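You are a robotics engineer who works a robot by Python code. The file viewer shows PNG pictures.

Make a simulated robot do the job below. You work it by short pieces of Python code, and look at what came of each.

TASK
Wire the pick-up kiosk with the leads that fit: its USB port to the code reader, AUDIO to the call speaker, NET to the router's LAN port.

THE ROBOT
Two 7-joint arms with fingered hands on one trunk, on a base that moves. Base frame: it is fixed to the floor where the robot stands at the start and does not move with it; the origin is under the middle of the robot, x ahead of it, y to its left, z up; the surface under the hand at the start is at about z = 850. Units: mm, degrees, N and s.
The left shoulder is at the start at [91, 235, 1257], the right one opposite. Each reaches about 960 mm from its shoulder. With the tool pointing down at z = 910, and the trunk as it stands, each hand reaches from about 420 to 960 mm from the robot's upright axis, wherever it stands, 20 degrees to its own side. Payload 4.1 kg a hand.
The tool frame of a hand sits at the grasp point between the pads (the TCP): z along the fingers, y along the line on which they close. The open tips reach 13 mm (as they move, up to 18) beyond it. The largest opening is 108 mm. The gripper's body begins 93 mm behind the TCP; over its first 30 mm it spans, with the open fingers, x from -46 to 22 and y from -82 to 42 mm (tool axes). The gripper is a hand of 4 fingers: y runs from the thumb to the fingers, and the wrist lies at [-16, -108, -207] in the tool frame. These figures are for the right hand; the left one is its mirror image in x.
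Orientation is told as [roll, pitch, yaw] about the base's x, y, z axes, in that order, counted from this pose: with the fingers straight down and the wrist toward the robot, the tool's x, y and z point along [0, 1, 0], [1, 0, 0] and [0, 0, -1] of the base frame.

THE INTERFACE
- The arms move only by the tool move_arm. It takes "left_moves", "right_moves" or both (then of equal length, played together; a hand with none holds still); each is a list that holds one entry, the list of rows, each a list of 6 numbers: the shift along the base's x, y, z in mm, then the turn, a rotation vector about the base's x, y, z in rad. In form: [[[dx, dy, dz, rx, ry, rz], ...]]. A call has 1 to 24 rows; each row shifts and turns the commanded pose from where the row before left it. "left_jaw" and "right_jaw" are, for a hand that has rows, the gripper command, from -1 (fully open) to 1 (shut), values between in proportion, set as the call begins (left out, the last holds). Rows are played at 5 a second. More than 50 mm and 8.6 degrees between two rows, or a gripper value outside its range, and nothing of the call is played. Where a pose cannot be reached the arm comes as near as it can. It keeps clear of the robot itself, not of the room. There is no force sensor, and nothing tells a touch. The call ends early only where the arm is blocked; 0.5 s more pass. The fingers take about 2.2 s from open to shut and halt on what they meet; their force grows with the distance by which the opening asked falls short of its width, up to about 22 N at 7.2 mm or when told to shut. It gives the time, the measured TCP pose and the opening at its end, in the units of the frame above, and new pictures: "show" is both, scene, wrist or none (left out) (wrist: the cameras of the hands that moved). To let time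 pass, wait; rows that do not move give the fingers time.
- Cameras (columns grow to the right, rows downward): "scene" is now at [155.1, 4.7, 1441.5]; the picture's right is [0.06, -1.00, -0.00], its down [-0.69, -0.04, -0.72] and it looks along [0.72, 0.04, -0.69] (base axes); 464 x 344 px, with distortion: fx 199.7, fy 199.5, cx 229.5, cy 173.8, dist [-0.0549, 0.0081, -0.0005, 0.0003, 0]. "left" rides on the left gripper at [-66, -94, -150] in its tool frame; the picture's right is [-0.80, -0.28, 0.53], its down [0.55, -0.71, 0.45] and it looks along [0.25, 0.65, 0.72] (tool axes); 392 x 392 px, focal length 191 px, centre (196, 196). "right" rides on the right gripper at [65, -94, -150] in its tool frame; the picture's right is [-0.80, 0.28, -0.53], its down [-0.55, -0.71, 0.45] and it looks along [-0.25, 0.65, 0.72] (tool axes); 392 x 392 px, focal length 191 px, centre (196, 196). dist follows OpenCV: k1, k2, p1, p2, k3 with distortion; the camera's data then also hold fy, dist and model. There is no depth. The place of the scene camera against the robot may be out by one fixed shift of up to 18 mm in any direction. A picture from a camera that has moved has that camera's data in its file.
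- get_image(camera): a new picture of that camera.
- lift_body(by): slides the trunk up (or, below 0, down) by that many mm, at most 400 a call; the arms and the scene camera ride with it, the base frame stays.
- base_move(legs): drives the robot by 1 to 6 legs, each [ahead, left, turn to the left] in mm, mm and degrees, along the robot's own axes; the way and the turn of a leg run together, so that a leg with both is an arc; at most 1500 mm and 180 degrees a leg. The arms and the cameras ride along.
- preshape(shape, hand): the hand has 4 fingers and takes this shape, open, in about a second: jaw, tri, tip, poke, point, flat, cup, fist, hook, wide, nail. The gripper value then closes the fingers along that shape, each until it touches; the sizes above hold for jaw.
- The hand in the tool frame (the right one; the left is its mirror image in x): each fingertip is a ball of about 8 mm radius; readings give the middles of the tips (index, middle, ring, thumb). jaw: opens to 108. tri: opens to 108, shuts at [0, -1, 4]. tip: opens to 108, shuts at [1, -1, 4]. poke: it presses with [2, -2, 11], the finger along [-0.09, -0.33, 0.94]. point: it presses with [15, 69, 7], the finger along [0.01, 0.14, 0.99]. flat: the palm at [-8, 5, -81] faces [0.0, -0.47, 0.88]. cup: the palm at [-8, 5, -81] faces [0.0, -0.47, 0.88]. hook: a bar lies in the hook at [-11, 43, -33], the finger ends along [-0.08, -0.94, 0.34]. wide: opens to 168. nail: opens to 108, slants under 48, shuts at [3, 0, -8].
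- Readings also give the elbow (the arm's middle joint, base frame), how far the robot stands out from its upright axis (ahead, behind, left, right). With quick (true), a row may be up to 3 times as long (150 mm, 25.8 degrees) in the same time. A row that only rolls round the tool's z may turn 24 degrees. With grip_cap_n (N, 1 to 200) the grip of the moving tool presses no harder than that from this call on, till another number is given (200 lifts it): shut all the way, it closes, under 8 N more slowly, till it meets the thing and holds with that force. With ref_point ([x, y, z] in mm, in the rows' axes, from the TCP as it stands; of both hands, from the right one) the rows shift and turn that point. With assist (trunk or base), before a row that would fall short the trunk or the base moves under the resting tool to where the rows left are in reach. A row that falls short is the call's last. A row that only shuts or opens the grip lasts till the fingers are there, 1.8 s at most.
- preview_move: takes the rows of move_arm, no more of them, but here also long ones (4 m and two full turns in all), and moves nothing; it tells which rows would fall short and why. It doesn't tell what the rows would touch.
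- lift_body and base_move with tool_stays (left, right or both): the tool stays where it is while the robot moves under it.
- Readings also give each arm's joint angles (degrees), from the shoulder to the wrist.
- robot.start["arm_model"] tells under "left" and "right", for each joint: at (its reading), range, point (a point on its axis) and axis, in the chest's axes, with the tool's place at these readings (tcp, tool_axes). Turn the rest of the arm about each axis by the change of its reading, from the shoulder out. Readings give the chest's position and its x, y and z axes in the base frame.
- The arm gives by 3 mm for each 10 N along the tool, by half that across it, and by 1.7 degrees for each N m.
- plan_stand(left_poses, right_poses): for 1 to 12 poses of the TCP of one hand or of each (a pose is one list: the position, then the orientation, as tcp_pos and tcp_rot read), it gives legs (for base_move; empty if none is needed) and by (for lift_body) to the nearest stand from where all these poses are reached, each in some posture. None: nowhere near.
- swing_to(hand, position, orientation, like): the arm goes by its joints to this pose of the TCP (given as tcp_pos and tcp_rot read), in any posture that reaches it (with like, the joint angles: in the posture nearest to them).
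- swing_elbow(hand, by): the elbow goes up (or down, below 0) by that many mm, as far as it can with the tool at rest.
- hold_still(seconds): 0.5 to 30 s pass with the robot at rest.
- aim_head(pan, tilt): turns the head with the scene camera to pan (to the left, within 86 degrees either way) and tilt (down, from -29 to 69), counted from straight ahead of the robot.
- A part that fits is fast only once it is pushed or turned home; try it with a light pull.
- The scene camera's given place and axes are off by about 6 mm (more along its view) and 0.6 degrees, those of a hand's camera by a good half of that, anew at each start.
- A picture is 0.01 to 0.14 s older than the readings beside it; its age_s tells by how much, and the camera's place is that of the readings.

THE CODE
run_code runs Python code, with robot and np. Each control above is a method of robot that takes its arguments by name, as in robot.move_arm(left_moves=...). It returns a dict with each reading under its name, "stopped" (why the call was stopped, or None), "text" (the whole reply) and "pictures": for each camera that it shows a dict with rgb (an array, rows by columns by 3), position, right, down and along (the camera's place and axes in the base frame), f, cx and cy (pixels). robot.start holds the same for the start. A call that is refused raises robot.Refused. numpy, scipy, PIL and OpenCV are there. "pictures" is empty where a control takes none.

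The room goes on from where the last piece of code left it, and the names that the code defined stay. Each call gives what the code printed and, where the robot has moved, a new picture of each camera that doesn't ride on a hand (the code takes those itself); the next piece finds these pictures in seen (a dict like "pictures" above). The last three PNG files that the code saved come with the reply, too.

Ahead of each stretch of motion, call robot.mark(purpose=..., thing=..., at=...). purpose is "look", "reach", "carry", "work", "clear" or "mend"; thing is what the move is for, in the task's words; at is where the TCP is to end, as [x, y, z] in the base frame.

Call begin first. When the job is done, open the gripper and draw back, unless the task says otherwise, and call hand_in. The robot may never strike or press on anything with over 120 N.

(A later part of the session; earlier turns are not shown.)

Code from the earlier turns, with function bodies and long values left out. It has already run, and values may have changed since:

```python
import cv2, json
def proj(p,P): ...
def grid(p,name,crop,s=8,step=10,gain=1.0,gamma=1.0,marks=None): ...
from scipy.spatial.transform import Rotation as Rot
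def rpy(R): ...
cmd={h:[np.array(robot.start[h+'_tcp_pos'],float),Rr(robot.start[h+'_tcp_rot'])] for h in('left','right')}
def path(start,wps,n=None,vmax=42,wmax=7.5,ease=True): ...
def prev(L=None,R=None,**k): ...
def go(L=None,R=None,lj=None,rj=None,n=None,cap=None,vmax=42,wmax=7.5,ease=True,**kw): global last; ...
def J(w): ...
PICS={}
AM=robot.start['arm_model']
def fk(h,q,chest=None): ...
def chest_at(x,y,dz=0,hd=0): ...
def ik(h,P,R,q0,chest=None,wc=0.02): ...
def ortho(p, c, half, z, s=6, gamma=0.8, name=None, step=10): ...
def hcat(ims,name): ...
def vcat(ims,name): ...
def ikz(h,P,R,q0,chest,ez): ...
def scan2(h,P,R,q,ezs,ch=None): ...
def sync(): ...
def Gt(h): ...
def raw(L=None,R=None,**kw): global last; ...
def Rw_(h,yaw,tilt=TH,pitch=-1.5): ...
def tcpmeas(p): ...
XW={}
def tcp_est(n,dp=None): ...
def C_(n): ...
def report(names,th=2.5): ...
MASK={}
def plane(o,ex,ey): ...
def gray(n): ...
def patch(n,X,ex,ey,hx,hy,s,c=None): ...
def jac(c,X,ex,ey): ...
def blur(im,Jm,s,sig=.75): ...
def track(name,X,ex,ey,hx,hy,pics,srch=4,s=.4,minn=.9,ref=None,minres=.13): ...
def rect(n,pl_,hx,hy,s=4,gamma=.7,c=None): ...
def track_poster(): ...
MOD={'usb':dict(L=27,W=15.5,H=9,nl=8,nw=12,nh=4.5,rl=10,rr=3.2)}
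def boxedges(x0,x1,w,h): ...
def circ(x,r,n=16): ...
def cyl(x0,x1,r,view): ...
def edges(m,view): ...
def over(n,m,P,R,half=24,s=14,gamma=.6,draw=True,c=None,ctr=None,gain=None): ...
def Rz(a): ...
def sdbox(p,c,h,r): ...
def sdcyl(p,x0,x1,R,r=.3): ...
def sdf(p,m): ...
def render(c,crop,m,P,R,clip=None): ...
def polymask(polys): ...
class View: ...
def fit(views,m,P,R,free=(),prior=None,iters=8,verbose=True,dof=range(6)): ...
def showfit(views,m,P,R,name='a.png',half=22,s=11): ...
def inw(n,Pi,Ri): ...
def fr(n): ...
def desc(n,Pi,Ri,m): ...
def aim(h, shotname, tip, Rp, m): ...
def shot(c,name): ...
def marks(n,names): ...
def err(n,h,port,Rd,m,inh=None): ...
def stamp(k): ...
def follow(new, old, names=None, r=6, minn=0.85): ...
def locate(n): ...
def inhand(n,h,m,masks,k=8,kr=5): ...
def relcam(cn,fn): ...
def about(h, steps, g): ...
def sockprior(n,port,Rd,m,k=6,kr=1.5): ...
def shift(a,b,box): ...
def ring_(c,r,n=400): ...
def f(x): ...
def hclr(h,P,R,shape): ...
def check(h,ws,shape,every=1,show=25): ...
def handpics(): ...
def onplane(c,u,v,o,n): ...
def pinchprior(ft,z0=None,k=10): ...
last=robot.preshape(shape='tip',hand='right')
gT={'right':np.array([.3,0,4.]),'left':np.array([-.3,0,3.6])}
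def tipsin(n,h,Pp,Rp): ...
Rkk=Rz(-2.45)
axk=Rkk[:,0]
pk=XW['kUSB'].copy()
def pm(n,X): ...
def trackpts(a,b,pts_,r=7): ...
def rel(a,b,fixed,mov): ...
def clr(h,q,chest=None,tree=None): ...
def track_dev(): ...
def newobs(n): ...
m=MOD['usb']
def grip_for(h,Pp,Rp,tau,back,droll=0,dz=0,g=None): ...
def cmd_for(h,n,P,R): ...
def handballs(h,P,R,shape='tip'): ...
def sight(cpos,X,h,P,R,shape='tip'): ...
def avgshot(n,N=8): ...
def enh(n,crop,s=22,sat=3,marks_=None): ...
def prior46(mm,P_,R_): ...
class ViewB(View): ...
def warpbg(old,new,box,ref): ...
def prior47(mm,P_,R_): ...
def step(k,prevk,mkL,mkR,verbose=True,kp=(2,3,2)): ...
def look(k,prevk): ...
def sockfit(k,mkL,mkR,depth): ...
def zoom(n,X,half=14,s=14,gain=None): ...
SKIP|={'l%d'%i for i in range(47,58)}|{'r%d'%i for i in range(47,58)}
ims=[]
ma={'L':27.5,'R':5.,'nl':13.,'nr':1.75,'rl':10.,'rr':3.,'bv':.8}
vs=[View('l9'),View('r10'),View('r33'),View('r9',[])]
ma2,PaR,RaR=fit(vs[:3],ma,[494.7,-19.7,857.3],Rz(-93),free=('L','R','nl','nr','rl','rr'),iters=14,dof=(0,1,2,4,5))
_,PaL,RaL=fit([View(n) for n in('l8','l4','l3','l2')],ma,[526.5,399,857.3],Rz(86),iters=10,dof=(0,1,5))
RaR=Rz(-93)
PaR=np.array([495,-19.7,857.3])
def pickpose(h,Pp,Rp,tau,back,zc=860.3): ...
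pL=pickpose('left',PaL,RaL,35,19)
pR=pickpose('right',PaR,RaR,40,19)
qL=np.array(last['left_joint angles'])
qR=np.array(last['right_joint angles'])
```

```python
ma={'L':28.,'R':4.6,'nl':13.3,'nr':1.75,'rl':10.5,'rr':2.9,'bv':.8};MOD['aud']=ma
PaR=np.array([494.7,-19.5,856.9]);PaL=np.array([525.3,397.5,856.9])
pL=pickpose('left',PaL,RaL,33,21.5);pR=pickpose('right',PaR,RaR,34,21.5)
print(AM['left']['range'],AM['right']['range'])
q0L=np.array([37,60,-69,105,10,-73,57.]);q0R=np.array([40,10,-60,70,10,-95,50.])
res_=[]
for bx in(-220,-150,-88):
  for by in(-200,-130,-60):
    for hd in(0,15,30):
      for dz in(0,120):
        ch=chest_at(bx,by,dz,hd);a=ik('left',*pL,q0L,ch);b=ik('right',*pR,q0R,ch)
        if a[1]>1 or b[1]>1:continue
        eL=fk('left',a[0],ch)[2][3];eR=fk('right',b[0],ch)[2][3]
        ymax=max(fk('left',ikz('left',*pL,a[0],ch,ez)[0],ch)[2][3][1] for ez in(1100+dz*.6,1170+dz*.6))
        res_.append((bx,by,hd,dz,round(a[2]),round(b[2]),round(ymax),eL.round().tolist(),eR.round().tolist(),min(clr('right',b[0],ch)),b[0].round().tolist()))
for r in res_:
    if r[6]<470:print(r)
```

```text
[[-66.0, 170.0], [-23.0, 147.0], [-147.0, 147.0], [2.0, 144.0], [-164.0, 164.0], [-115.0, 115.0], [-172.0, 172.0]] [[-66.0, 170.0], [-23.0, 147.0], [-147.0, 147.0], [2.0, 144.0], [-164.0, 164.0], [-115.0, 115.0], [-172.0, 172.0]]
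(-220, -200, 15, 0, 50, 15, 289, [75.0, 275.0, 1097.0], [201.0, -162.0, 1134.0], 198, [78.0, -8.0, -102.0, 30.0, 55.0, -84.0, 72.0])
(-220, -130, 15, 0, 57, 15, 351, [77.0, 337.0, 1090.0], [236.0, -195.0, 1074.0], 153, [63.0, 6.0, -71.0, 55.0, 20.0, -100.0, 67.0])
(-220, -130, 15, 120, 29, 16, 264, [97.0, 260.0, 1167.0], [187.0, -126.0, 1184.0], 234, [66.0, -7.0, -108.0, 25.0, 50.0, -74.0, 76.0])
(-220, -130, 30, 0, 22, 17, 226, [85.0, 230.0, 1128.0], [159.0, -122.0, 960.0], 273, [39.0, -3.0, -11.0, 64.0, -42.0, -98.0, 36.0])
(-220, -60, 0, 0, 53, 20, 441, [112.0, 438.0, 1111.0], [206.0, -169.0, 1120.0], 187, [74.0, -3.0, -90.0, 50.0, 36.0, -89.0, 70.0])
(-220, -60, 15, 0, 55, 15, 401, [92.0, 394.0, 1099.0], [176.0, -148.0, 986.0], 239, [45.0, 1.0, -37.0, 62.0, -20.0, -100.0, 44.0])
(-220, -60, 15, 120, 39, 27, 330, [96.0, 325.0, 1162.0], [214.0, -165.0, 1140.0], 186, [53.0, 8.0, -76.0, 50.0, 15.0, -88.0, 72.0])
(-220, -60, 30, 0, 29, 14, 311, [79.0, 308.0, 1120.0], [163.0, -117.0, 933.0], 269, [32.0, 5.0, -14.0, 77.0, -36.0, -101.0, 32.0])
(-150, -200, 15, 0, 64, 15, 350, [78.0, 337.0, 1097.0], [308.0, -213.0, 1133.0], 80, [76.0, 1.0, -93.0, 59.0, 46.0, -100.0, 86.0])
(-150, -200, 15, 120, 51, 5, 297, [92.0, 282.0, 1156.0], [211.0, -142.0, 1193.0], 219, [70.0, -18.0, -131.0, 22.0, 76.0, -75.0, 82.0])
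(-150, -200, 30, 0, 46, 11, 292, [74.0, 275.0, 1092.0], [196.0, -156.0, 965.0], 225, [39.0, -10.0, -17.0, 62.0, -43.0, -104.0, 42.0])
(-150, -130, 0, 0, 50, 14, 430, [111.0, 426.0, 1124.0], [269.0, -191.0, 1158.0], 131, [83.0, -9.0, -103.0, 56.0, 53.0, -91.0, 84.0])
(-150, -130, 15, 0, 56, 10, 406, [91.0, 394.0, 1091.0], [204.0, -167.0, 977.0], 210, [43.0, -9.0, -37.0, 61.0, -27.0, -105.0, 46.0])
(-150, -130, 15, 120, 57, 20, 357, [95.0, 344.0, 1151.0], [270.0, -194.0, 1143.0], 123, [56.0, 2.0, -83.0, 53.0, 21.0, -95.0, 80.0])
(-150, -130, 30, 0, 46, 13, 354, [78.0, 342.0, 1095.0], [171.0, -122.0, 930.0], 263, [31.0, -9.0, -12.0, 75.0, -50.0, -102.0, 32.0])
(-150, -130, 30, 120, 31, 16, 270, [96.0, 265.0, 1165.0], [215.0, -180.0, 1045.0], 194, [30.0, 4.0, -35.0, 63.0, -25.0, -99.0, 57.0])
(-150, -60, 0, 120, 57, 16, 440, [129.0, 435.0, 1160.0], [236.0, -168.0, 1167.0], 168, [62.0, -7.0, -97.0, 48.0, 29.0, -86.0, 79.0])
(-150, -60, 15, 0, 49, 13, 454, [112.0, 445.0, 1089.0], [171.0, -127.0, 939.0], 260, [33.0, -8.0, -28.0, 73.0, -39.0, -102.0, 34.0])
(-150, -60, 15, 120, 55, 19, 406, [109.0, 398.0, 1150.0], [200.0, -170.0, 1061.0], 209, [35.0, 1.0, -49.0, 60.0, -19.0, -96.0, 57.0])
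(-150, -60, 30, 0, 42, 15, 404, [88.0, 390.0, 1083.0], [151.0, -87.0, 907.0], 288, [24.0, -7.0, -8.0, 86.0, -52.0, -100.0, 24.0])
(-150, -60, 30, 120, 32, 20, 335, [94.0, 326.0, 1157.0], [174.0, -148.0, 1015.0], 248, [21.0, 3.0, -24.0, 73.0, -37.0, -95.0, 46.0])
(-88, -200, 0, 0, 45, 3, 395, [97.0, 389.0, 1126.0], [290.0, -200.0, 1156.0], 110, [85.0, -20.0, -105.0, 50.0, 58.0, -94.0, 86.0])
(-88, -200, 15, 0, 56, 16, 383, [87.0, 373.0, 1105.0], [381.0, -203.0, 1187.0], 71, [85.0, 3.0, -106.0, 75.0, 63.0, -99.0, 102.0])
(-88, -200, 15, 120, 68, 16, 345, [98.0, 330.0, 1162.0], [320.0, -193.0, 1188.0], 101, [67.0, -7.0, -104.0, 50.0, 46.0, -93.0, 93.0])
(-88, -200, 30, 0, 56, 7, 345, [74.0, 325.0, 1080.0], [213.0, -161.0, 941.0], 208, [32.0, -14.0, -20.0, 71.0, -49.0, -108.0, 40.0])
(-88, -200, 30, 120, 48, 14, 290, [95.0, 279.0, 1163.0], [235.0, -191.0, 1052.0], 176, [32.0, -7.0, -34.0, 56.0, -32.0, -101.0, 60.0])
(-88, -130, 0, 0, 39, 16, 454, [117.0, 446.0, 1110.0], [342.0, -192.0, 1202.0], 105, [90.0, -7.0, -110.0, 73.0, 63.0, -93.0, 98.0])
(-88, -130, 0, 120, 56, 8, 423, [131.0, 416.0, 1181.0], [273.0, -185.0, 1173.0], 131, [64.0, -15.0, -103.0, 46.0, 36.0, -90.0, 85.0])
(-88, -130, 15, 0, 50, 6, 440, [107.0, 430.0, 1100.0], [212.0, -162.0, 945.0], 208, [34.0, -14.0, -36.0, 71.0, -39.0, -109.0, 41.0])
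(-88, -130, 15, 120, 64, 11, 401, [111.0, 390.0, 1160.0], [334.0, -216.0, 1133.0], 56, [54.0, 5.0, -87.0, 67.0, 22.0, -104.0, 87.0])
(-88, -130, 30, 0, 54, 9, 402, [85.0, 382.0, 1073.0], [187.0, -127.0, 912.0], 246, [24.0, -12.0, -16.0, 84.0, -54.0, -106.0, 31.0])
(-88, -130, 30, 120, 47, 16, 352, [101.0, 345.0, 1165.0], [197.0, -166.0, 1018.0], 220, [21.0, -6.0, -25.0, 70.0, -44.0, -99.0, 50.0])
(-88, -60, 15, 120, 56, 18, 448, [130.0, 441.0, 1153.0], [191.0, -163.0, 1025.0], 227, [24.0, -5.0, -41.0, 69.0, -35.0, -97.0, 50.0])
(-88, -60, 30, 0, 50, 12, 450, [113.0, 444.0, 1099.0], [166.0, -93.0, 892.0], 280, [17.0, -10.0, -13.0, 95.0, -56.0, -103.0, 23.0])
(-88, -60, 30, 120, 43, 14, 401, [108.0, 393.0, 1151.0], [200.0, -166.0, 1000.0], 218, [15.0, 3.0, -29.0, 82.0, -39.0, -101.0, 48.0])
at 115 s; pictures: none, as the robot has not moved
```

```python
pA=XW['kAUD'].copy();pN=XW['kNET'].copy();pS=np.array([754.5,-600,890.]);pLAN=np.array([750,-710,890.])
def inspose(h,port,tau,back,off,g,dz=0): return grip_for(h,port-axk*off,Rkk,tau,back,0,dz,g=g)
T={'A':('left',inspose('left',pA,33,21.5,17,Gt('left'),3.4),'nail'),'S':('right',inspose('right',pS,34,21.5,17,Gt('right'),3.4),'nail'),
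   'N':('left',inspose('left',pN,25,19,16,gT['left'],2),'tip'),'L':('right',inspose('right',pLAN,25,19,16,gT['right'],2),'tip')}
for k,(h,p,shp) in T.items(): print(k,p[0].round(),{a:b for a,b in hclr(h,*p,shp).items() if b[0]<40})
qL0=np.array([45,45,-55,110,45,-48,-25.]);qR0=qL0.copy()
for bx,by,dz in((92,-420,0),(92,-420,90),(92,-500,90),(60,-460,90),(92,-460,140)):
    ch=chest_at(bx,by,dz);print(bx,by,dz)
    for k,(h,p,shp) in T.items():
        q,e,mg=ik(h,*p,qL0,ch);print('  ',k,'e',round(e),'m',round(mg),q.round(),'elbow',fk(h,q,ch)[2][3].round(),'lid',clr(h,q,ch))
```

```text
A [ 728. -430.  887.] {'kiosk': (20, 6), 'printer': (14, 5)}
S [ 722. -599.  887.] {'speaker': (22, 6), 'roller': (21, 4)}
N [ 722. -492.  896.] {'kiosk': (19, 6), 'printer': (25, 5)}
L [ 714. -708.  896.] {'router': (22, 6), 'roller': (26, 1)}
92 -420 0
   A e 0 m 36 [ 46.  34. -62. 108.  40. -49. -24.] elbow [ 459.  -26. 1040.] lid [159, 14, 29, 98, 147, 76]
   S e 0 m 27 [ 37.  57. -55. 117.  50. -39. -33.] elbow [ 374. -945. 1089.] lid [296, 176, 170, 217, 202, 225]
   N e 0 m 41 [ 56.  29. -68. 103.  48. -50. -16.] elbow [ 504.  -73. 1078.] lid [120, 28, 52, 124, 165, 91]
   L e 0 m 33 [ 31.  65. -40. 111.  82. -48. -56.] elbow [ 336. -980. 1115.] lid [300, 277, 270, 313, 280, 332]
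92 -420 90
   A e 0 m 45 [ 39.  29. -62.  99.  36. -42. -31.] elbow [ 427.  -46. 1082.] lid [161, 3, 31, 98, 147, 76]
   S e 0 m 37 [ 31.  51. -57. 107.  46. -33. -39.] elbow [ 360. -922. 1130.] lid [328, 172, 166, 217, 202, 225]
   N e 0 m 47 [ 47.  24. -67.  94.  44. -46. -25.] elbow [ 469.  -93. 1106.] lid [118, 9, 53, 124, 165, 91]
   L e 0 m 41 [ 29.  59. -46. 103.  79. -41. -63.] elbow [ 336. -962. 1168.] lid [341, 277, 269, 313, 280, 332]
92 -500 90
   A e 0 m 41 [ 36.  39. -60. 103.  43. -39. -37.] elbow [ 404.  -66. 1100.] lid [142, -5, 33, 98, 147, 76]
   S e 0 m 38 [ 32.  41. -58. 106.  36. -39. -32.] elbow [ 381. -950. 1093.] lid [368, 177, 171, 217, 202, 225]
   N e 0 m 44 [ 43.  33. -62. 100.  49. -46. -32.] elbow [ 444. -111. 1108.] lid [98, -3, 55, 124, 165, 91]
   L e 0 m 37 [ 34.  55. -55. 107.  65. -39. -46.] elbow [  368. -1017.  1159.] lid [388, 280, 273, 313, 280, 332]
60 -460 90
   A e 0 m 49 [ 41.  33. -61.  95.  45. -39. -38.] elbow [ 402.  -68. 1099.] lid [150, -6, 33, 98, 147, 76]
   S e 0 m 43 [ 35.  44. -57. 101.  46. -35. -39.] elbow [ 359. -924. 1116.] lid [356, 172, 166, 217, 202, 225]
   N e 0 m 50 [ 48.  27. -65.  91.  51. -44. -32.] elbow [ 441. -114. 1119.] lid [103, -4, 56, 124, 165, 91]
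   L e 0 m 45 [ 35.  54. -50.  99.  76. -41. -59.] elbow [ 341. -975. 1161.] lid [377, 277, 269, 313, 280, 332]
92 -460 140
   A e 0 m 50 [ 35.  31. -62.  94.  39. -36. -38.] elbow [ 404.  -70. 1119.] lid [151, -7, 33, 98, 147, 76]
   S e 0 m 44 [ 29.  42. -58. 100.  40. -32. -39.] elbow [ 362. -921. 1137.] lid [361, 172, 166, 217, 202, 225]
   N e 0 m 48 [ 42.  25. -65.  91.  45. -42. -33.] elbow [ 442. -115. 1132.] lid [105, -5, 56, 124, 165, 91]
   L e 0 m 44 [ 31.  54. -54. 100.  73. -35. -59.] elbow [ 354. -978. 1196.] lid [386, 277, 269, 313, 280, 332]
at 115 s; pictures: none, as the robot has not moved
```

```python
for bx,by,dz in((92,-380,0),(92,-380,90),(160,-380,0),(160,-380,90),(160,-440,90),(200,-420,90)):
    ch=chest_at(bx,by,dz);print(bx,by,dz)
    for k,(h,p,shp) in T.items():
        q,e,mg=ik(h,*p,qL0,ch)
        if h=='left': scan2(h,p[0].round(),p[1],q,np.array([1040,1100,1160,1220])+dz*.5,ch)
        else: print('  ',k,'e',round(e),'m',round(mg),q.round(),'elbow',fk(h,q,ch)[2][3].round())
```

```text
92 -380 0
left [ 728. -430.  887.] [ 474.  -17. 1040.] e0 m39 c18/29 | [ 504.   -4. 1100.] e0 m39 c28/30 | [ 528.   -7. 1160.] e0 m40 c40/38 | [ 546.  -27. 1220.] e0 m39 c60/59
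   S e 0 m 28 [ 34.  61. -51. 116.  57. -38. -40.] elbow [ 354. -922. 1098.]
left [ 722. -492.  896.] [ 494.  -83. 1040.] e0 m43 c22/52 | [ 524.  -64. 1100.] e0 m45 c36/52 | [ 545.  -64. 1160.] e0 m45 c47/54 | [ 559.  -79. 1220.] e0 m45 c58/63
   L e 0 m 36 [ 27.  65. -33. 108.  87. -52. -64.] elbow [ 319. -945. 1109.]
92 -380 90
left [ 728. -430.  887.] [ 444.  -34. 1085.] e0 m49 c9/29 | [ 486.  -20. 1145.] e0 m49 c25/31 | [ 520.  -28. 1205.] e0 m48 c46/45 | [ 548.  -58. 1265.] e0 m31 c88/94
   S e 0 m 37 [ 31.  56. -57. 107.  53. -29. -44.] elbow [ 351. -903. 1151.]
left [ 722. -492.  896.] [ 462.  -98. 1085.] e0 m39 c5/54 | [ 503.  -79. 1145.] e0 m45 c27/52 | [ 534.  -82. 1205.] e0 m47 c44/55 | [ 556. -106. 1265.] e0 m35 c66/77
   L e 0 m 44 [ 25.  60. -39. 100.  85. -45. -71.] elbow [ 320. -927. 1164.]
160 -380 0
left [ 728. -430.  887.] [ 531.    6. 1040.] e0 m28 c31/30 | [ 564.   14. 1100.] e0 m28 c40/35 | [ 590.    7. 1160.] e0 m29 c51/46 | [ 611.  -16. 1220.] e0 m32 c68/67
   S e 0 m 18 [ 37.  72. -68. 126.  37. -27. -18.] elbow [ 402. -954. 1155.]
left [ 722. -492.  896.] [ 556.  -57. 1040.] e0 m34 c48/52 | [ 587.  -46. 1100.] e0 m33 c59/55 | [ 610.  -50. 1160.] e0 m34 c68/61 | [ 625.  -67. 1220.] e0 m35 c79/74
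   L e 0 m 24 [ 16.  70. -27. 120.  83. -49. -59.] elbow [ 330. -967. 1115.]
160 -380 90
left [ 728. -430.  887.] [ 499.   -6. 1085.] e0 m38 c25/29 | [ 544.    1. 1145.] e0 m39 c40/37 | [ 582.  -12. 1205.] e0 m42 c58/55 | [ 612.  -45. 1265.] e0 m29 c86/90
   S e 0 m 28 [ 28.  63. -66. 116.  33. -24. -24.] elbow [ 388. -933. 1175.]
left [ 722. -492.  896.] [ 523.  -66. 1085.] e0 m43 c34/52 | [ 566.  -56. 1145.] e0 m43 c52/55 | [ 598.  -65. 1205.] e0 m44 c69/65 | [ 622.  -92. 1265.] e0 m34 c91/90
   L e 0 m 31 [ 20.  69. -44. 113.  81. -36. -64.] elbow [ 346. -961. 1199.]
160 -440 90
left [ 728. -430.  887.] [ 469.  -20. 1085.] e0 m33 c16/29 | [ 514.   -9. 1145.] e0 m35 c32/33 | [ 555.  -18. 1205.] e0 m38 c53/50 | [ 591.  -48. 1265.] e0 m31 c85/88
   S e 0 m 27 [ 28.  55. -64. 117.  28. -32. -21.] elbow [ 404. -961. 1135.]
left [ 722. -492.  896.] [ 503.  -75. 1085.] e0 m37 c26/52 | [ 546.  -62. 1145.] e0 m37 c45/53 | [ 581.  -69. 1205.] e0 m39 c62/62 | [ 609.  -94. 1265.] e0 m34 c86/86
   L e 0 m 28 [ 25.  66. -53. 116.  66. -34. -48.] elbow [  371. -1008.  1189.]
200 -420 90
left [ 728. -430.  887.] [ 510.   -2. 1085.] e0 m30 c27/30 | [ 559.    4. 1145.] e0 m31 c42/38 | [ 602.  -10. 1205.] e0 m34 c60/58 | [ 639.  -45. 1265.] e0 m27 c86/90
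   S e 0 m 24 [ 31.  62. -75. 120.  12. -25.  -3.] elbow [ 437. -970. 1176.]
left [ 722. -492.  896.] [ 545.  -58. 1085.] e0 m33 c43/52 | [ 590.  -51. 1145.] e0 m34 c61/57 | [ 626.  -63. 1205.] e0 m35 c74/69 | [ 654.  -91. 1265.] e0 m32 c95/93
   L e 0 m 22 [ 25.  74. -61. 122.  62. -25. -43.] elbow [  393. -1010.  1231.]
at 115 s; pictures: none, as the robot has not moved
```

```python
Pc,Rc=cmd['right']
rideR=(np.array([705,-330,1085.]),Rw_('right',8,12,0));rideL=(np.array([700,10,1075.]),Rw_('left',-8,15,0))
wsR=[(Pc+[1,0,30],Rc),(np.array([735,-366,985.]),Rw_('right',80,25,0)),(np.array([720,-350,1055.]),Rw_('right',45,14,0)),rideR]
wsL=[(np.array([738,-225,990.]),Rw_('left',-68,4,-8)),(np.array([715,-110,1045.]),Rw_('left',-40,10,-3)),rideL]
check('right',wsR,'tip',every=2);check('left',wsL,'tip',every=2)
r=prev(L=wsL,R=wsR)
def lastq(h,ws):
    rows=path(cmd[h],ws);P,R=cmd[h];q=np.array(last[h+'_joint angles'])
    for r_ in rows:
        P=P+r_[:3];R=Rot.from_rotvec(r_[3:]).as_matrix()@R;q,e,mg=ik(h,P,R,q)
    return q
qR=lastq('right',wsR);qL=lastq('left',wsL);print(qR.round(),qL.round())
for t in np.linspace(0,1,7):
    ch=chest_at(91.6-311*t,-300+220*t,70,5*t);print(round(t,2),clr('right',qR,ch),fk('right',qR,ch)[0].round(),fk('left',qL,ch)[0].round(),fk('left',qL,ch)[2][3].round())
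```

```text
0 [ 742. -367.  916.] e 0 m 29 lid 26 ez [ 441. -761. 1086.] {'kiosk': (11, 3), 'printer': (24, 13)}
2 [ 738. -367.  965.] e 0 m 27 lid 42 ez [ 463. -758. 1125.] {}
4 [ 733. -365. 1000.] e 0 m 26 lid 63 ez [ 481. -754. 1164.] {}
6 [ 727. -359. 1030.] e 0 m 24 lid 71 ez [ 497. -745. 1209.] {}
8 [ 721. -351. 1053.] e 0 m 23 lid 84 ez [ 511. -730. 1259.] {}
10 [ 715. -344. 1068.] e 0 m 22 lid 89 ez [ 521. -705. 1305.] {}
12 [ 709. -336. 1080.] e 0 m 22 lid 97 ez [ 528. -671. 1353.] {}
14 [ 705. -330. 1085.] e 0 m 23 lid 102 ez [ 530. -642. 1384.] {}
0 [ 742. -250.  969.] e 0 m 38 lid 158 ez [ 480.  150. 1145.] {}
2 [ 731. -192. 1010.] e 0 m 28 lid 169 ez [ 456.  191. 1172.] {}
4 [ 720. -136. 1036.] e 0 m 21 lid 185 ez [ 430.  223. 1202.] {}
6 [ 711.  -81. 1054.] e 0 m 16 lid 205 ez [ 409.  245. 1240.] {}
8 [ 704.  -28. 1068.] e 0 m 14 lid 226 ez [ 391.  257. 1282.] {}
10 [ 700.   10. 1075.] e 0 m 14 lid 239 ez [ 382.  260. 1309.] {}
15 every row is in reach
left fingertips at the last pose, as now bent (base frame): [[704.0, 7.0, 1071.0], [696.0, 2.0, 1138.0], [697.0, 17.0, 1151.0], [695.0, 8.0, 1072.0]]
right fingertips at the last pose, as now bent (base frame): [[718.0, -330.0, 1080.0], [702.0, -327.0, 1150.0], [703.0, -343.0, 1160.0], [692.0, -334.0, 1082.0]]
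[103.  44. -97. 121.  60. -78.  94.] [ 76.  79. -79. 130.  50. -72.  65.]
0.0 [267, 179, 173, 203, 215, 202] [ 708. -334. 1159.] [ 704.    6. 1149.] [ 386.  257. 1382.]
0.17 [273, 171, 167, 172, 184, 195] [ 656. -288. 1159.] [ 648.   52. 1149.] [ 326.  298. 1382.]
0.33 [281, 172, 169, 158, 167, 207] [ 605. -242. 1159.] [ 591.   97. 1149.] [ 266.  339. 1382.]
0.5 [292, 189, 187, 166, 163, 224] [ 553. -197. 1159.] [ 535.  143. 1149.] [ 205.  379. 1382.]
0.67 [305, 220, 221, 187, 178, 248] [ 501. -151. 1159.] [ 478.  188. 1149.] [ 145.  420. 1382.]
0.83 [321, 258, 267, 222, 207, 284] [ 449. -105. 1159.] [ 421.  233. 1149.] [  85.  460. 1382.]
1.0 [343, 298, 319, 269, 247, 330] [ 397.  -60. 1159.] [ 364.  279. 1149.] [  25.  501. 1382.]
at 115 s; pictures: scene
```

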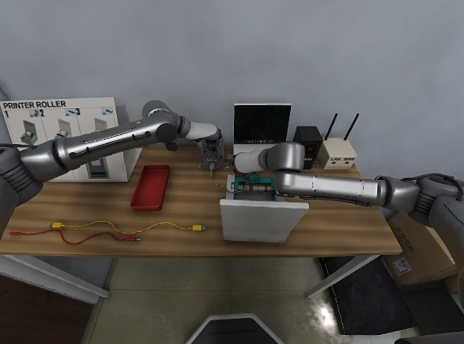

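```python
rideR=(np.array([740,-320,1015.]),Rw_('right',25,18,0));rideL=(np.array([765,-10,965.]),Rw_('left',-15,20,0))
wsR=[(Pc+[1,0,30],Rc),(np.array([740,-362,975.]),Rw_('right',78,28,0)),(np.array([740,-342,1003.]),Rw_('right',52,21,0)),rideR]
wsL=[(np.array([738,-225,972.]),Rw_('left',-66,4,-8)),(np.array([745,-120,975.]),Rw_('left',-42,12,-3)),rideL]
check('right',wsR,'tip',every=2);check('left',wsL,'tip',every=2)
qR=lastq('right',wsR);qL=lastq('left',wsL);print(qR.round(),qL.round())
for t in np.linspace(0,1,7):
    ch=chest_at(91.6-311*t,-300+220*t,70,5*t);print(round(t,2),clr('right',qR,ch),fk('right',qR,ch)[0].round(),fk('right',qR,ch)[2][3].round(),fk('left',qL,ch)[0].round(),fk('left',qL,ch)[2][3].round())
```

```text
0 [ 742. -367.  916.] e 0 m 29 lid 26 ez [ 441. -761. 1087.] {'kiosk': (11, 3)}
2 [ 740. -364.  963.] e 0 m 27 lid 38 ez [ 464. -755. 1120.] {'kiosk': (23, 0)}
4 [ 740. -357.  986.] e 0 m 27 lid 47 ez [ 485. -742. 1149.] {}
6 [ 740. -346. 1000.] e 0 m 27 lid 49 ez [ 508. -722. 1188.] {}
8 [ 740. -334. 1009.] e 0 m 28 lid 50 ez [ 528. -695. 1232.] {}
10 [ 740. -323. 1014.] e 0 m 30 lid 52 ez [ 544. -658. 1275.] {}
11 [ 740. -320. 1015.] e 0 m 30 lid 53 ez [ 547. -649. 1285.] {}
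0 [ 741. -247.  964.] e 0 m 38 lid 154 ez [ 477.  152. 1143.] {}
2 [ 739. -186.  974.] e 0 m 30 lid 156 ez [ 451.  187. 1147.] {}
4 [ 744. -132.  975.] e 0 m 27 lid 166 ez [ 435.  209. 1164.] {}
6 [751. -77. 973.] e 0 m 26 lid 183 ez [ 428.  222. 1189.] {}
8 [762. -22. 967.] e 0 m 29 lid 201 ez [ 429.  225. 1209.] {}
9 [765. -10. 965.] e 0 m 29 lid 205 ez [ 431.  225. 1214.] {}
[ 88.  40. -92. 114.  45. -74.  73.] [ 63.  65. -77. 115.  35. -68.  57.]
0.0 [226, 119, 111, 175, 188, 140] [ 743. -324. 1089.] [ 547. -652. 1358.] [ 770.  -14. 1039.] [ 435.  222. 1287.]
0.17 [217, 97, 91, 133, 145, 123] [ 692. -278. 1089.] [ 501. -608. 1358.] [ 713.   33. 1039.] [ 376.  264. 1287.]
0.33 [209, 95, 90, 108, 120, 135] [ 640. -232. 1089.] [ 454. -565. 1358.] [ 657.   79. 1039.] [ 316.  305. 1287.]
0.5 [204, 110, 109, 110, 122, 159] [ 588. -185. 1089.] [ 407. -521. 1358.] [ 601.  125. 1039.] [ 256.  346. 1287.]
0.67 [206, 139, 150, 136, 148, 185] [ 536. -139. 1089.] [ 360. -478. 1358.] [ 544.  172. 1039.] [ 197.  388. 1287.]
0.83 [223, 175, 203, 175, 185, 225] [ 484.  -93. 1089.] [ 313. -434. 1358.] [ 488.  218. 1039.] [ 137.  429. 1287.]
1.0 [249, 215, 261, 225, 232, 275] [ 432.  -47. 1089.] [ 265. -391. 1358.] [ 431.  264. 1039.] [  77.  470. 1287.]
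at 115 s; pictures: none, as the robot has not moved
```

```python
robot.mark(purpose='clear',thing='USB lead plug',at=(cmd['right'][0]+[0,0,70]).round().tolist())
raw(R=[[1.2,0,0],[0,0,0]],right_jaw=J(26))
print(last['right_width'])
assert last['right_width']>20
last=robot.lift_body(by=70);print(last['stopped']);sync();print(cmd['left'][0],cmd['right'][0],last['chest position'])
stamp('58')
hcat([cv2.resize(PICS['l58']['rgb'],None,fx=2.2,fy=2.2,interpolation=cv2.INTER_CUBIC),cv2.resize(PICS['r58']['rgb'],None,fx=2.2,fy=2.2,interpolation=cv2.INTER_CUBIC)],'b.png')
hcat([over(n,m,pk,Rkk,22,16) for n in('l58','r58')],'a.png')
```

```text
right pos [ 742.7 -368.7  891.4] rot [-42.7, 2.6, 89.4] err [ 0.7 -1.4 -1. ] [ 0.1  0.1 -0.2] w 19.3 [[0.2, 16.0, 3.4], [0.3, -16.9, 1.4]]
19.3
Traceback (most recent call last):
  File "code139", line 4, in <module>
    assert last['right_width']>20
           ^^^^^^^^^^^^^^^^^^^^^^
AssertionError
at 116 s; pictures: scene
```

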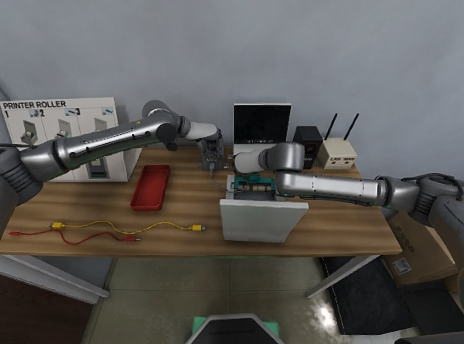

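```python
r=robot.get_image(camera='right');print(r.get('right_width'),r.get('right_fingertips'),r['text'][:200])
p=r['pictures']['right'];print(p.get('state'))
hcat([grid(PICS['r57'],None,(165,200,220,275),9,5,gain=2.),grid(p,None,(165,200,220,275),9,5,gain=2.)],'a.png')
```

```text
None None taken
None
at 116 s; pictures: a.png
```

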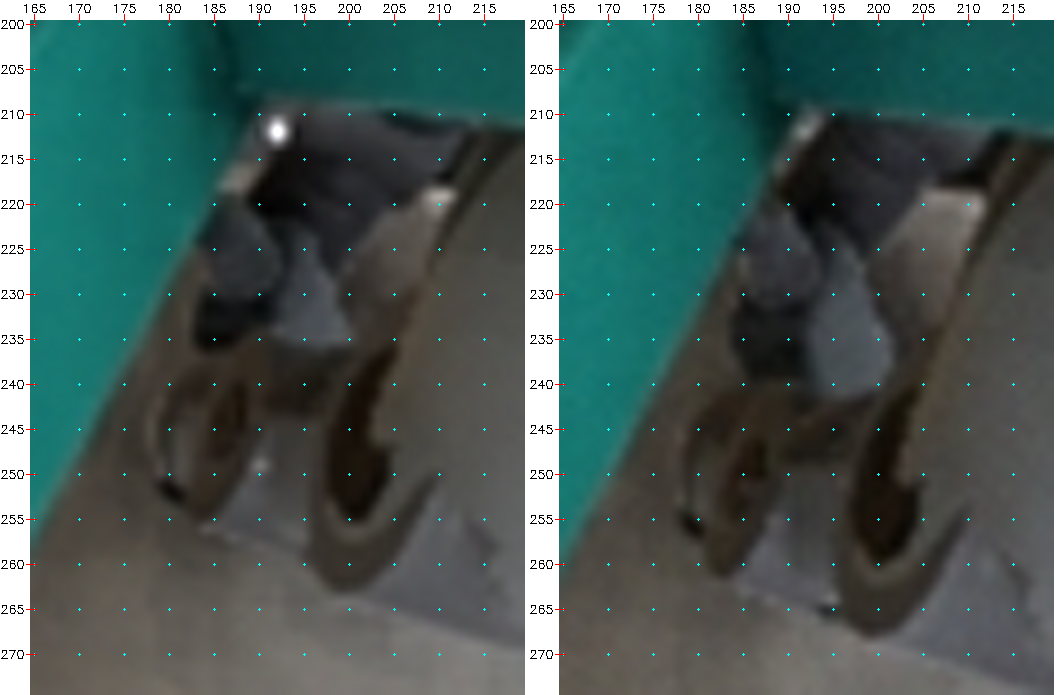

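```python
raw(R=[[0,0,0]],right_jaw=J(34))
print(last['right_width'])
assert last['right_width']>23
last=robot.lift_body(by=70);print(last['stopped']);sync();print(cmd['left'][0],cmd['right'][0],last['chest position'],last['right_width'])
stamp('58')
hcat([cv2.resize(PICS['l58']['rgb'],None,fx=2.2,fy=2.2,interpolation=cv2.INTER_CUBIC),cv2.resize(PICS['r58']['rgb'],None,fx=2.2,fy=2.2,interpolation=cv2.INTER_CUBIC)],'b.png')
hcat([over(n,m,pk,Rkk,22,16) for n in('l58','r58')],'a.png')
```

```text
right pos [ 742.9 -368.7  891.7] rot [-42.8, 2.6, 89.4] err [ 0.9 -1.4 -0.7] [ 0.1 -0.  -0.2] w 34.9 [[-0.3, 24.8, 4.9], [-1.9, -24.2, 3.1]]
34.9
None
[ 744.4 -266.9 1020.9] [ 744.1 -368.4  961.9] [93.4, -300.1, 1312.2] 34.9
at 118 s; pictures: scene, b.png, a.png
```

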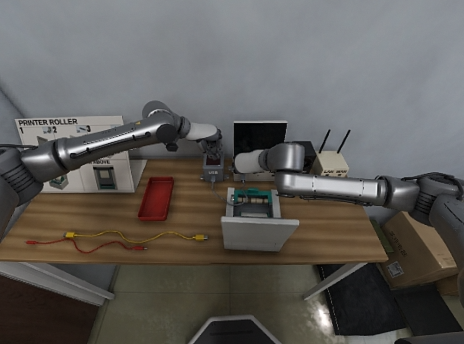

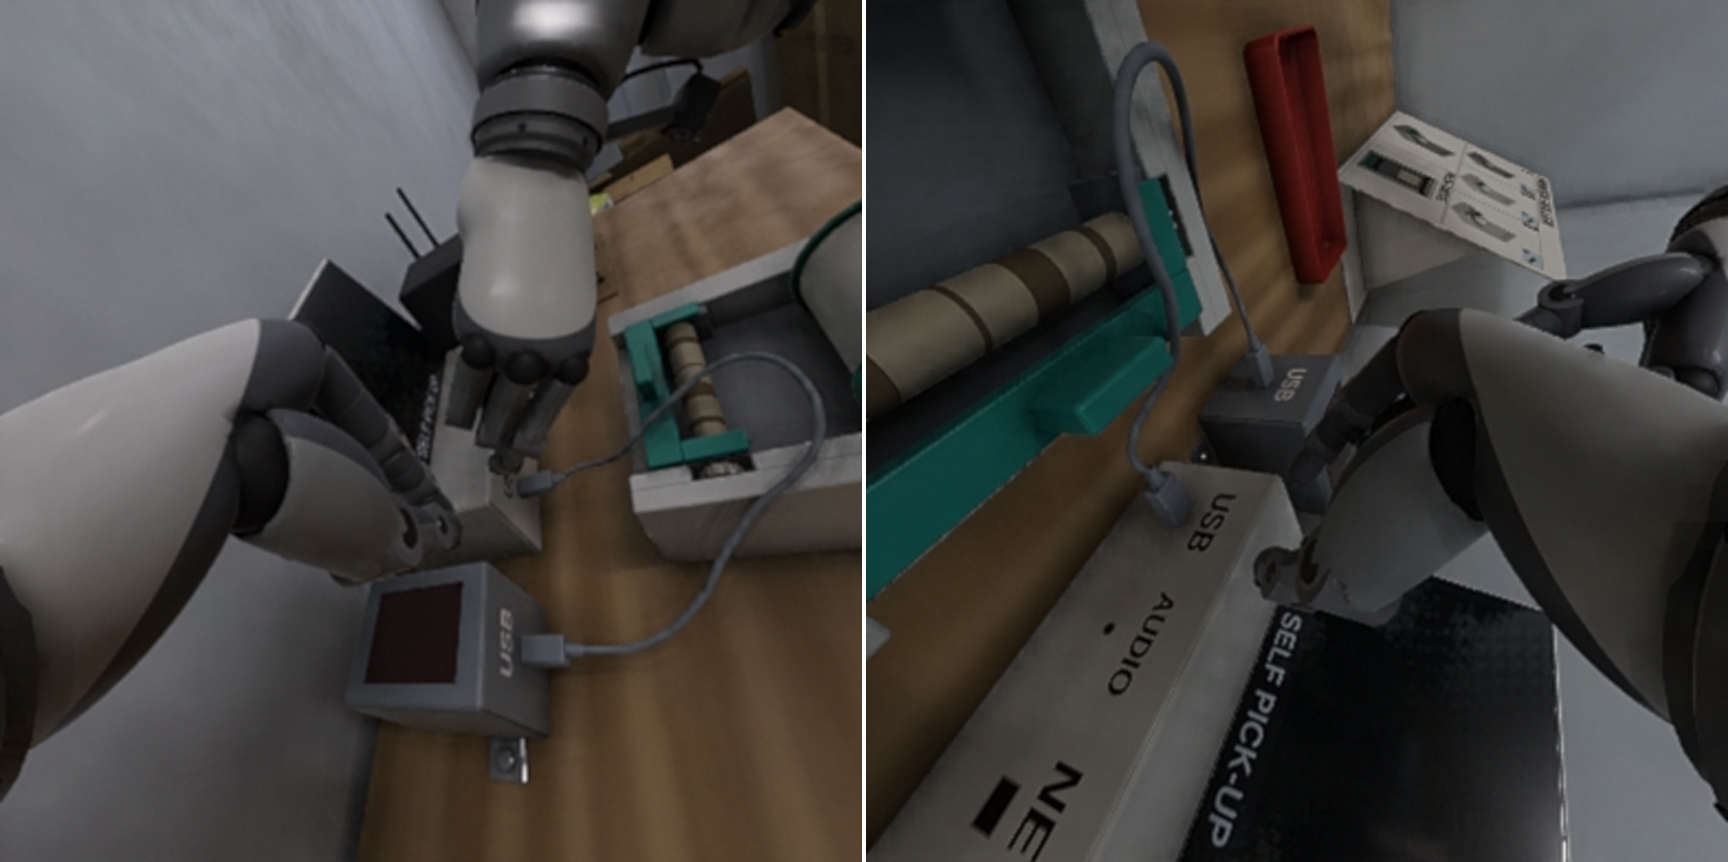

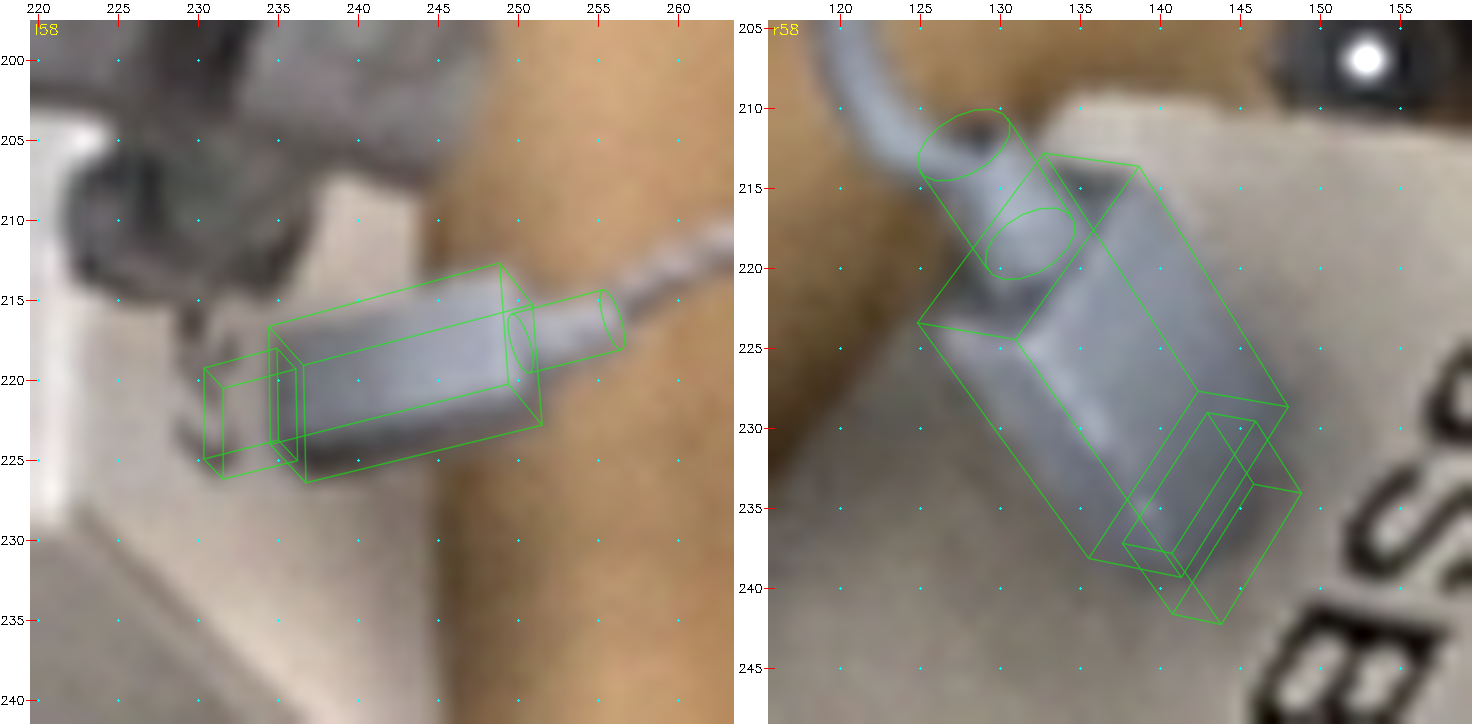

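```python
SKIP|={'l58'}-{'l58'}
rideR=(np.array([740,-320,1068.]),Rw_('right',22,20,0));rideL=(np.array([760,-20,985.]),Rw_('left',-15,22,0))
wsR=[(np.array([742,-362,1005.]),Rw_('right',80,32,0)),(np.array([740,-342,1048.]),Rw_('right',52,24,0)),rideR]
wsL=[(np.array([742,-200,1015.]),Rw_('left',-58,6,-8)),(np.array([750,-110,1000.]),Rw_('left',-38,14,-3)),rideL]
check('right',wsR,'tip',every=3);check('left',wsL,'tip',every=3)
r=prev(L=wsL,R=wsR)
robot.mark(purpose='reach',thing='audio lead',at=pR[0].round().tolist())
go(L=wsL,R=wsR)
qR=np.array(last['right_joint angles']);qL=np.array(last['left_joint angles']);print(qR,qL,last['chest position'],last['stands out'])
dzc=last['chest position'][2]-1243.1
for t in np.linspace(0,1,7):
    ch=chest_at(91.6-311*t,-300+220*t,dzc,5*t);print(round(t,2),clr('right',qR,ch),fk('right',qR,ch)[0].round(),fk('right',qR,ch)[2][3].round(),fk('left',qL,ch)[0].round(),fk('left',qL,ch)[2][3].round())
stamp('59')
```

```text
0 [ 743. -367.  976.] e 0 m 31 lid 31 ez [ 442. -755. 1149.] {}
3 [ 741. -355. 1026.] e 0 m 28 lid 56 ez [ 477. -734. 1184.] {}
6 [ 740. -339. 1052.] e 0 m 29 lid 72 ez [ 521. -700. 1264.] {}
9 [ 740. -322. 1067.] e 0 m 31 lid 87 ez [ 549. -644. 1341.] {}
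10 [ 740. -320. 1068.] e 0 m 32 lid 90 ez [ 551. -634. 1352.] {}
0 [ 743. -251. 1020.] e 0 m 39 lid 173 ez [ 475.  147. 1204.] {}
3 [ 744. -165. 1010.] e 0 m 30 lid 164 ez [ 434.  189. 1190.] {}
6 [753. -83. 995.] e 0 m 30 lid 177 ez [ 425.  210. 1216.] {}
9 [760. -20. 985.] e 0 m 32 lid 192 ez [ 433.  212. 1243.] {}
11 every row is in reach
left fingertips at the last pose, as now bent (base frame): [[764.0, -22.0, 982.0], [754.0, -34.0, 1048.0], [756.0, -21.0, 1062.0], [756.0, -20.0, 983.0]]
right fingertips at the last pose, as now bent (base frame): [[762.0, -312.0, 1065.0], [730.0, -314.0, 1120.0], [734.0, -327.0, 1134.0], [716.0, -332.0, 1066.0]]
left n 11 pos [760.7 -20.1 986.5] rot [22.0, -0.1, -15.0] err [ 0.7 -0.1  1.5] [-0.  -0.1  0. ] w 0.1
right n 11 pos [ 738.5 -320.4 1068.1] rot [-20.0, -0.1, 22.2] err [-1.5 -0.4  0.1] [ 0.  -0.1  0.2] w 35.0
[ 59.5  26.1 -59.6 109.7  24.9 -99.3  48.6] [ 46.7  55.2 -61.6 111.8  24.5 -75.5  47.7] [92.8, -298.3, 1313.9] [715.0, 289.0, 577.0, 385.0]
0.0 [108, 67, 89, 159, 174, 126] [ 739. -323. 1075.] [ 518. -620. 1164.] [763. -24. 992.] [ 420.  204. 1187.]
0.17 [70, 29, 75, 118, 130, 112] [ 687. -277. 1075.] [ 471. -577. 1164.] [707.  23. 992.] [ 361.  245. 1187.]
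0.33 [38, 12, 89, 95, 107, 127] [ 635. -231. 1075.] [ 424. -534. 1164.] [651.  69. 992.] [ 302.  286. 1187.]
0.5 [31, 10, 123, 102, 114, 151] [ 583. -185. 1075.] [ 376. -491. 1164.] [595. 115. 992.] [ 242.  327. 1187.]
0.67 [63, 39, 172, 132, 144, 181] [ 531. -139. 1075.] [ 329. -448. 1164.] [538. 162. 992.] [ 183.  368. 1187.]
0.83 [110, 86, 223, 174, 184, 225] [ 479.  -93. 1075.] [ 281. -405. 1164.] [482. 208. 992.] [ 123.  409. 1187.]
1.0 [159, 136, 276, 228, 232, 278] [ 427.  -47. 1075.] [ 234. -361. 1164.] [425. 254. 992.] [  64.  450. 1187.]
at 122 s; pictures: scene
```

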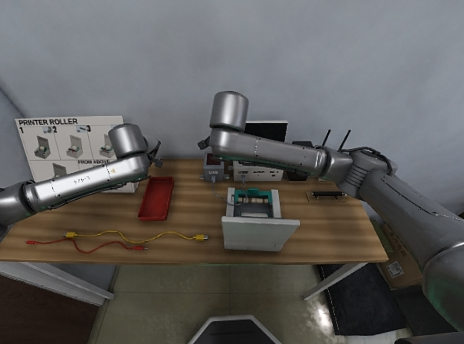

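```python
last=robot.swing_elbow(hand='right',by=90);print(last['stopped'],last['right_elbow'])
qR=np.array(last['right_joint angles']);qL=np.array(last['left_joint angles']);print(qR,qL,last['chest position'],last['stands out'])
dzc=last['chest position'][2]-1243.1
cl=[]
for t in np.linspace(0,1,9):
    ch=chest_at(91.6-311*t,-300+215*t,dzc,5*t);cl.append(min(clr('right',qR,ch)))
print(cl)
ch=chest_at(-220,-85,dzc,5)
for h,p,q in(('left',pL,qL),('right',pR,qR)):
    q2,e,mg=ik(h,*p,q,ch);print('  ',h,'e',round(e),'m',round(mg),q2.round(),'elbow',fk(h,q2,ch)[2][3].round(),'lid',min(clr(h,q2,ch)))
    scan2(h,p[0],p[1],q2,[1000,1060,1120,1180],ch)
```

```text
None [540.4, -642.9, 1252.9]
[ 73.   34.5 -76.1 112.   35.8 -89.9  63.8] [ 46.9  55.3 -61.5 111.9  24.7 -75.6  47.6] [93.0, -298.4, 1311.0] [715.0, 289.0, 577.0, 405.0]
[88, 72, 72, 76, 83, 96, 110, 131, 157]
   left e 0 m 62 [ 45.  41. -64.  66.  13. -53.  40.] elbow [  93.  378. 1123.] lid 496
left [524.2 381.9 854. ] [  82.  218. 1021.] e0 m32 c461/453 | [  74.  328. 1060.] e0 m53 c478/474 | [  92.  376. 1120.] e0 m62 c496/495 | [ 118.  391. 1180.] e0 m60 c513/517
   right e 0 m 17 [ 70.  -6. -98.  37.  40. -81.  73.] elbow [ 194. -145. 1157.] lid 213
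right [495.5  -4.  854.1] [ 145. -119. 1110.] e3 m8 c271/336 | [ 147. -117. 1115.] e2 m8 c269/337 | [ 149. -114. 1121.] e0 m8 c267/339 | [ 203. -142. 1180.] e0 m17 c214/339
at 123 s; pictures: scene
```

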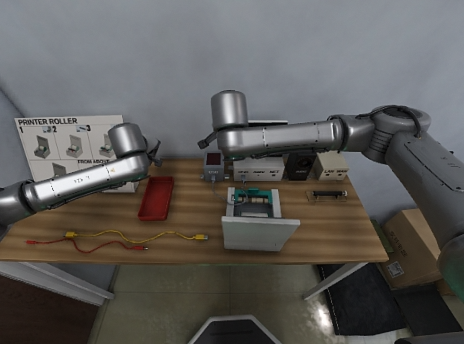

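```python
for st_ in((-195,-65,4),(-200,-60,8),(-190,-50,0)):
    ch=chest_at(st_[0],st_[1],dzc,st_[2]);print(st_,'ride elbow',fk('left',qL,ch)[2][3].round())
    for h,p,q in(('left',pL,qL),('right',pR,qR)):
        q2,e,mg=ik(h,*p,q,ch);print('  ',h,'e',round(e),'m',round(mg),q2.round(),'elbow',fk(h,q2,ch)[2][3].round(),'lid',min(clr(h,q2,ch)))
        scan2(h,p[0],p[1],q2,[1060,1120,1180],ch)
```

```text
(-195, -65, 4) ride elbow [  98.  461. 1185.]
   left e 0 m 57 [ 42.  45. -64.  75.  11. -58.  44.] elbow [ 105.  414. 1122.] lid 499
left [524.2 381.9 854. ] [  82.  373. 1060.] e0 m54 c484/481 | [ 105.  413. 1120.] e0 m57 c500/501 | [ 133.  426. 1180.] e0 m61 c517/521
   right e 0 m 23 [ 70.   0. -99.  53.  39. -87.  80.] elbow [ 238. -172. 1163.] lid 164
right [495.5  -4.  854.1] [ 141. -114. 1073.] e0 m6 c283/339 | [ 213. -172. 1120.] e0 m21 c182/339 | [ 244. -168. 1180.] e0 m23 c167/338
(-200, -60, 8) ride elbow [  56.  485. 1185.]
   left e 0 m 58 [ 46.  38. -65.  70.  11. -57.  41.] elbow [  99.  401. 1115.] lid 498
left [524.2 381.9 854. ] [  79.  359. 1060.] e0 m52 c482/479 | [ 101.  403. 1120.] e0 m58 c499/500 | [ 128.  416. 1180.] e0 m57 c516/520
   right e 0 m 27 [  71.    7. -101.   61.   41.  -88.   84.] elbow [ 261. -178. 1176.] lid 146
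right [495.5  -4.  854.1] [ 165. -142. 1060.] e0 m16 c248/339 | [ 232. -184. 1120.] e0 m22 c159/339 | [ 262. -177. 1180.] e0 m28 c148/337
(-190, -50, 0) ride elbow [ 139.  454. 1185.]
   left e 0 m 54 [ 39.  50. -65.  81.  11. -61.  49.] elbow [ 119.  438. 1130.] lid 499
left [524.2 381.9 854. ] [  90.  397. 1060.] e0 m51 c487/485 | [ 114.  434. 1120.] e0 m54 c503/504 | [ 144.  446. 1180.] e0 m57 c519/522
   right e 0 m 20 [ 70.  -3. -98.  51.  37. -86.  77.] elbow [ 226. -167. 1159.] lid 176
right [495.5  -4.  854.1] [ 137. -109. 1078.] e0 m4 c287/338 | [ 202. -164. 1120.] e0 m18 c196/339 | [ 234. -162. 1180.] e0 m20 c178/338
at 123 s; pictures: none, as the robot has not moved
```

```python
last=robot.base_move(legs=[[-281,238,3.8]]);print(last['stopped'],last['robot x, y, heading'],last['left_elbow'],last['right_elbow'])
for h in('left','right'): last=robot.preshape(shape='nail',hand=h)
sync();print(cmd['left'][0],rpy(cmd['left'][1]),cmd['right'][0],rpy(cmd['right'][1]),last['left_width'],last['right_width'])
stamp('60')
hcat([cv2.resize(PICS['l60']['rgb'],None,fx=2.2,fy=2.2,interpolation=cv2.INTER_CUBIC),cv2.resize(PICS['r60']['rgb'],None,fx=2.2,fy=2.2,interpolation=cv2.INTER_CUBIC)],'b.png')
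```

```text
None [-199.7, -72.8, 3.8] [98.7, 449.6, 1183.7] [273.3, -391.4, 1254.8]
[457.8 246.8 985.7] [ 22.1   0.  -11.4] [ 454.5  -53.2 1067.4] [-20.1  -0.1  25.8] 104.3 102.3
at 128 s; pictures: scene, b.png
```

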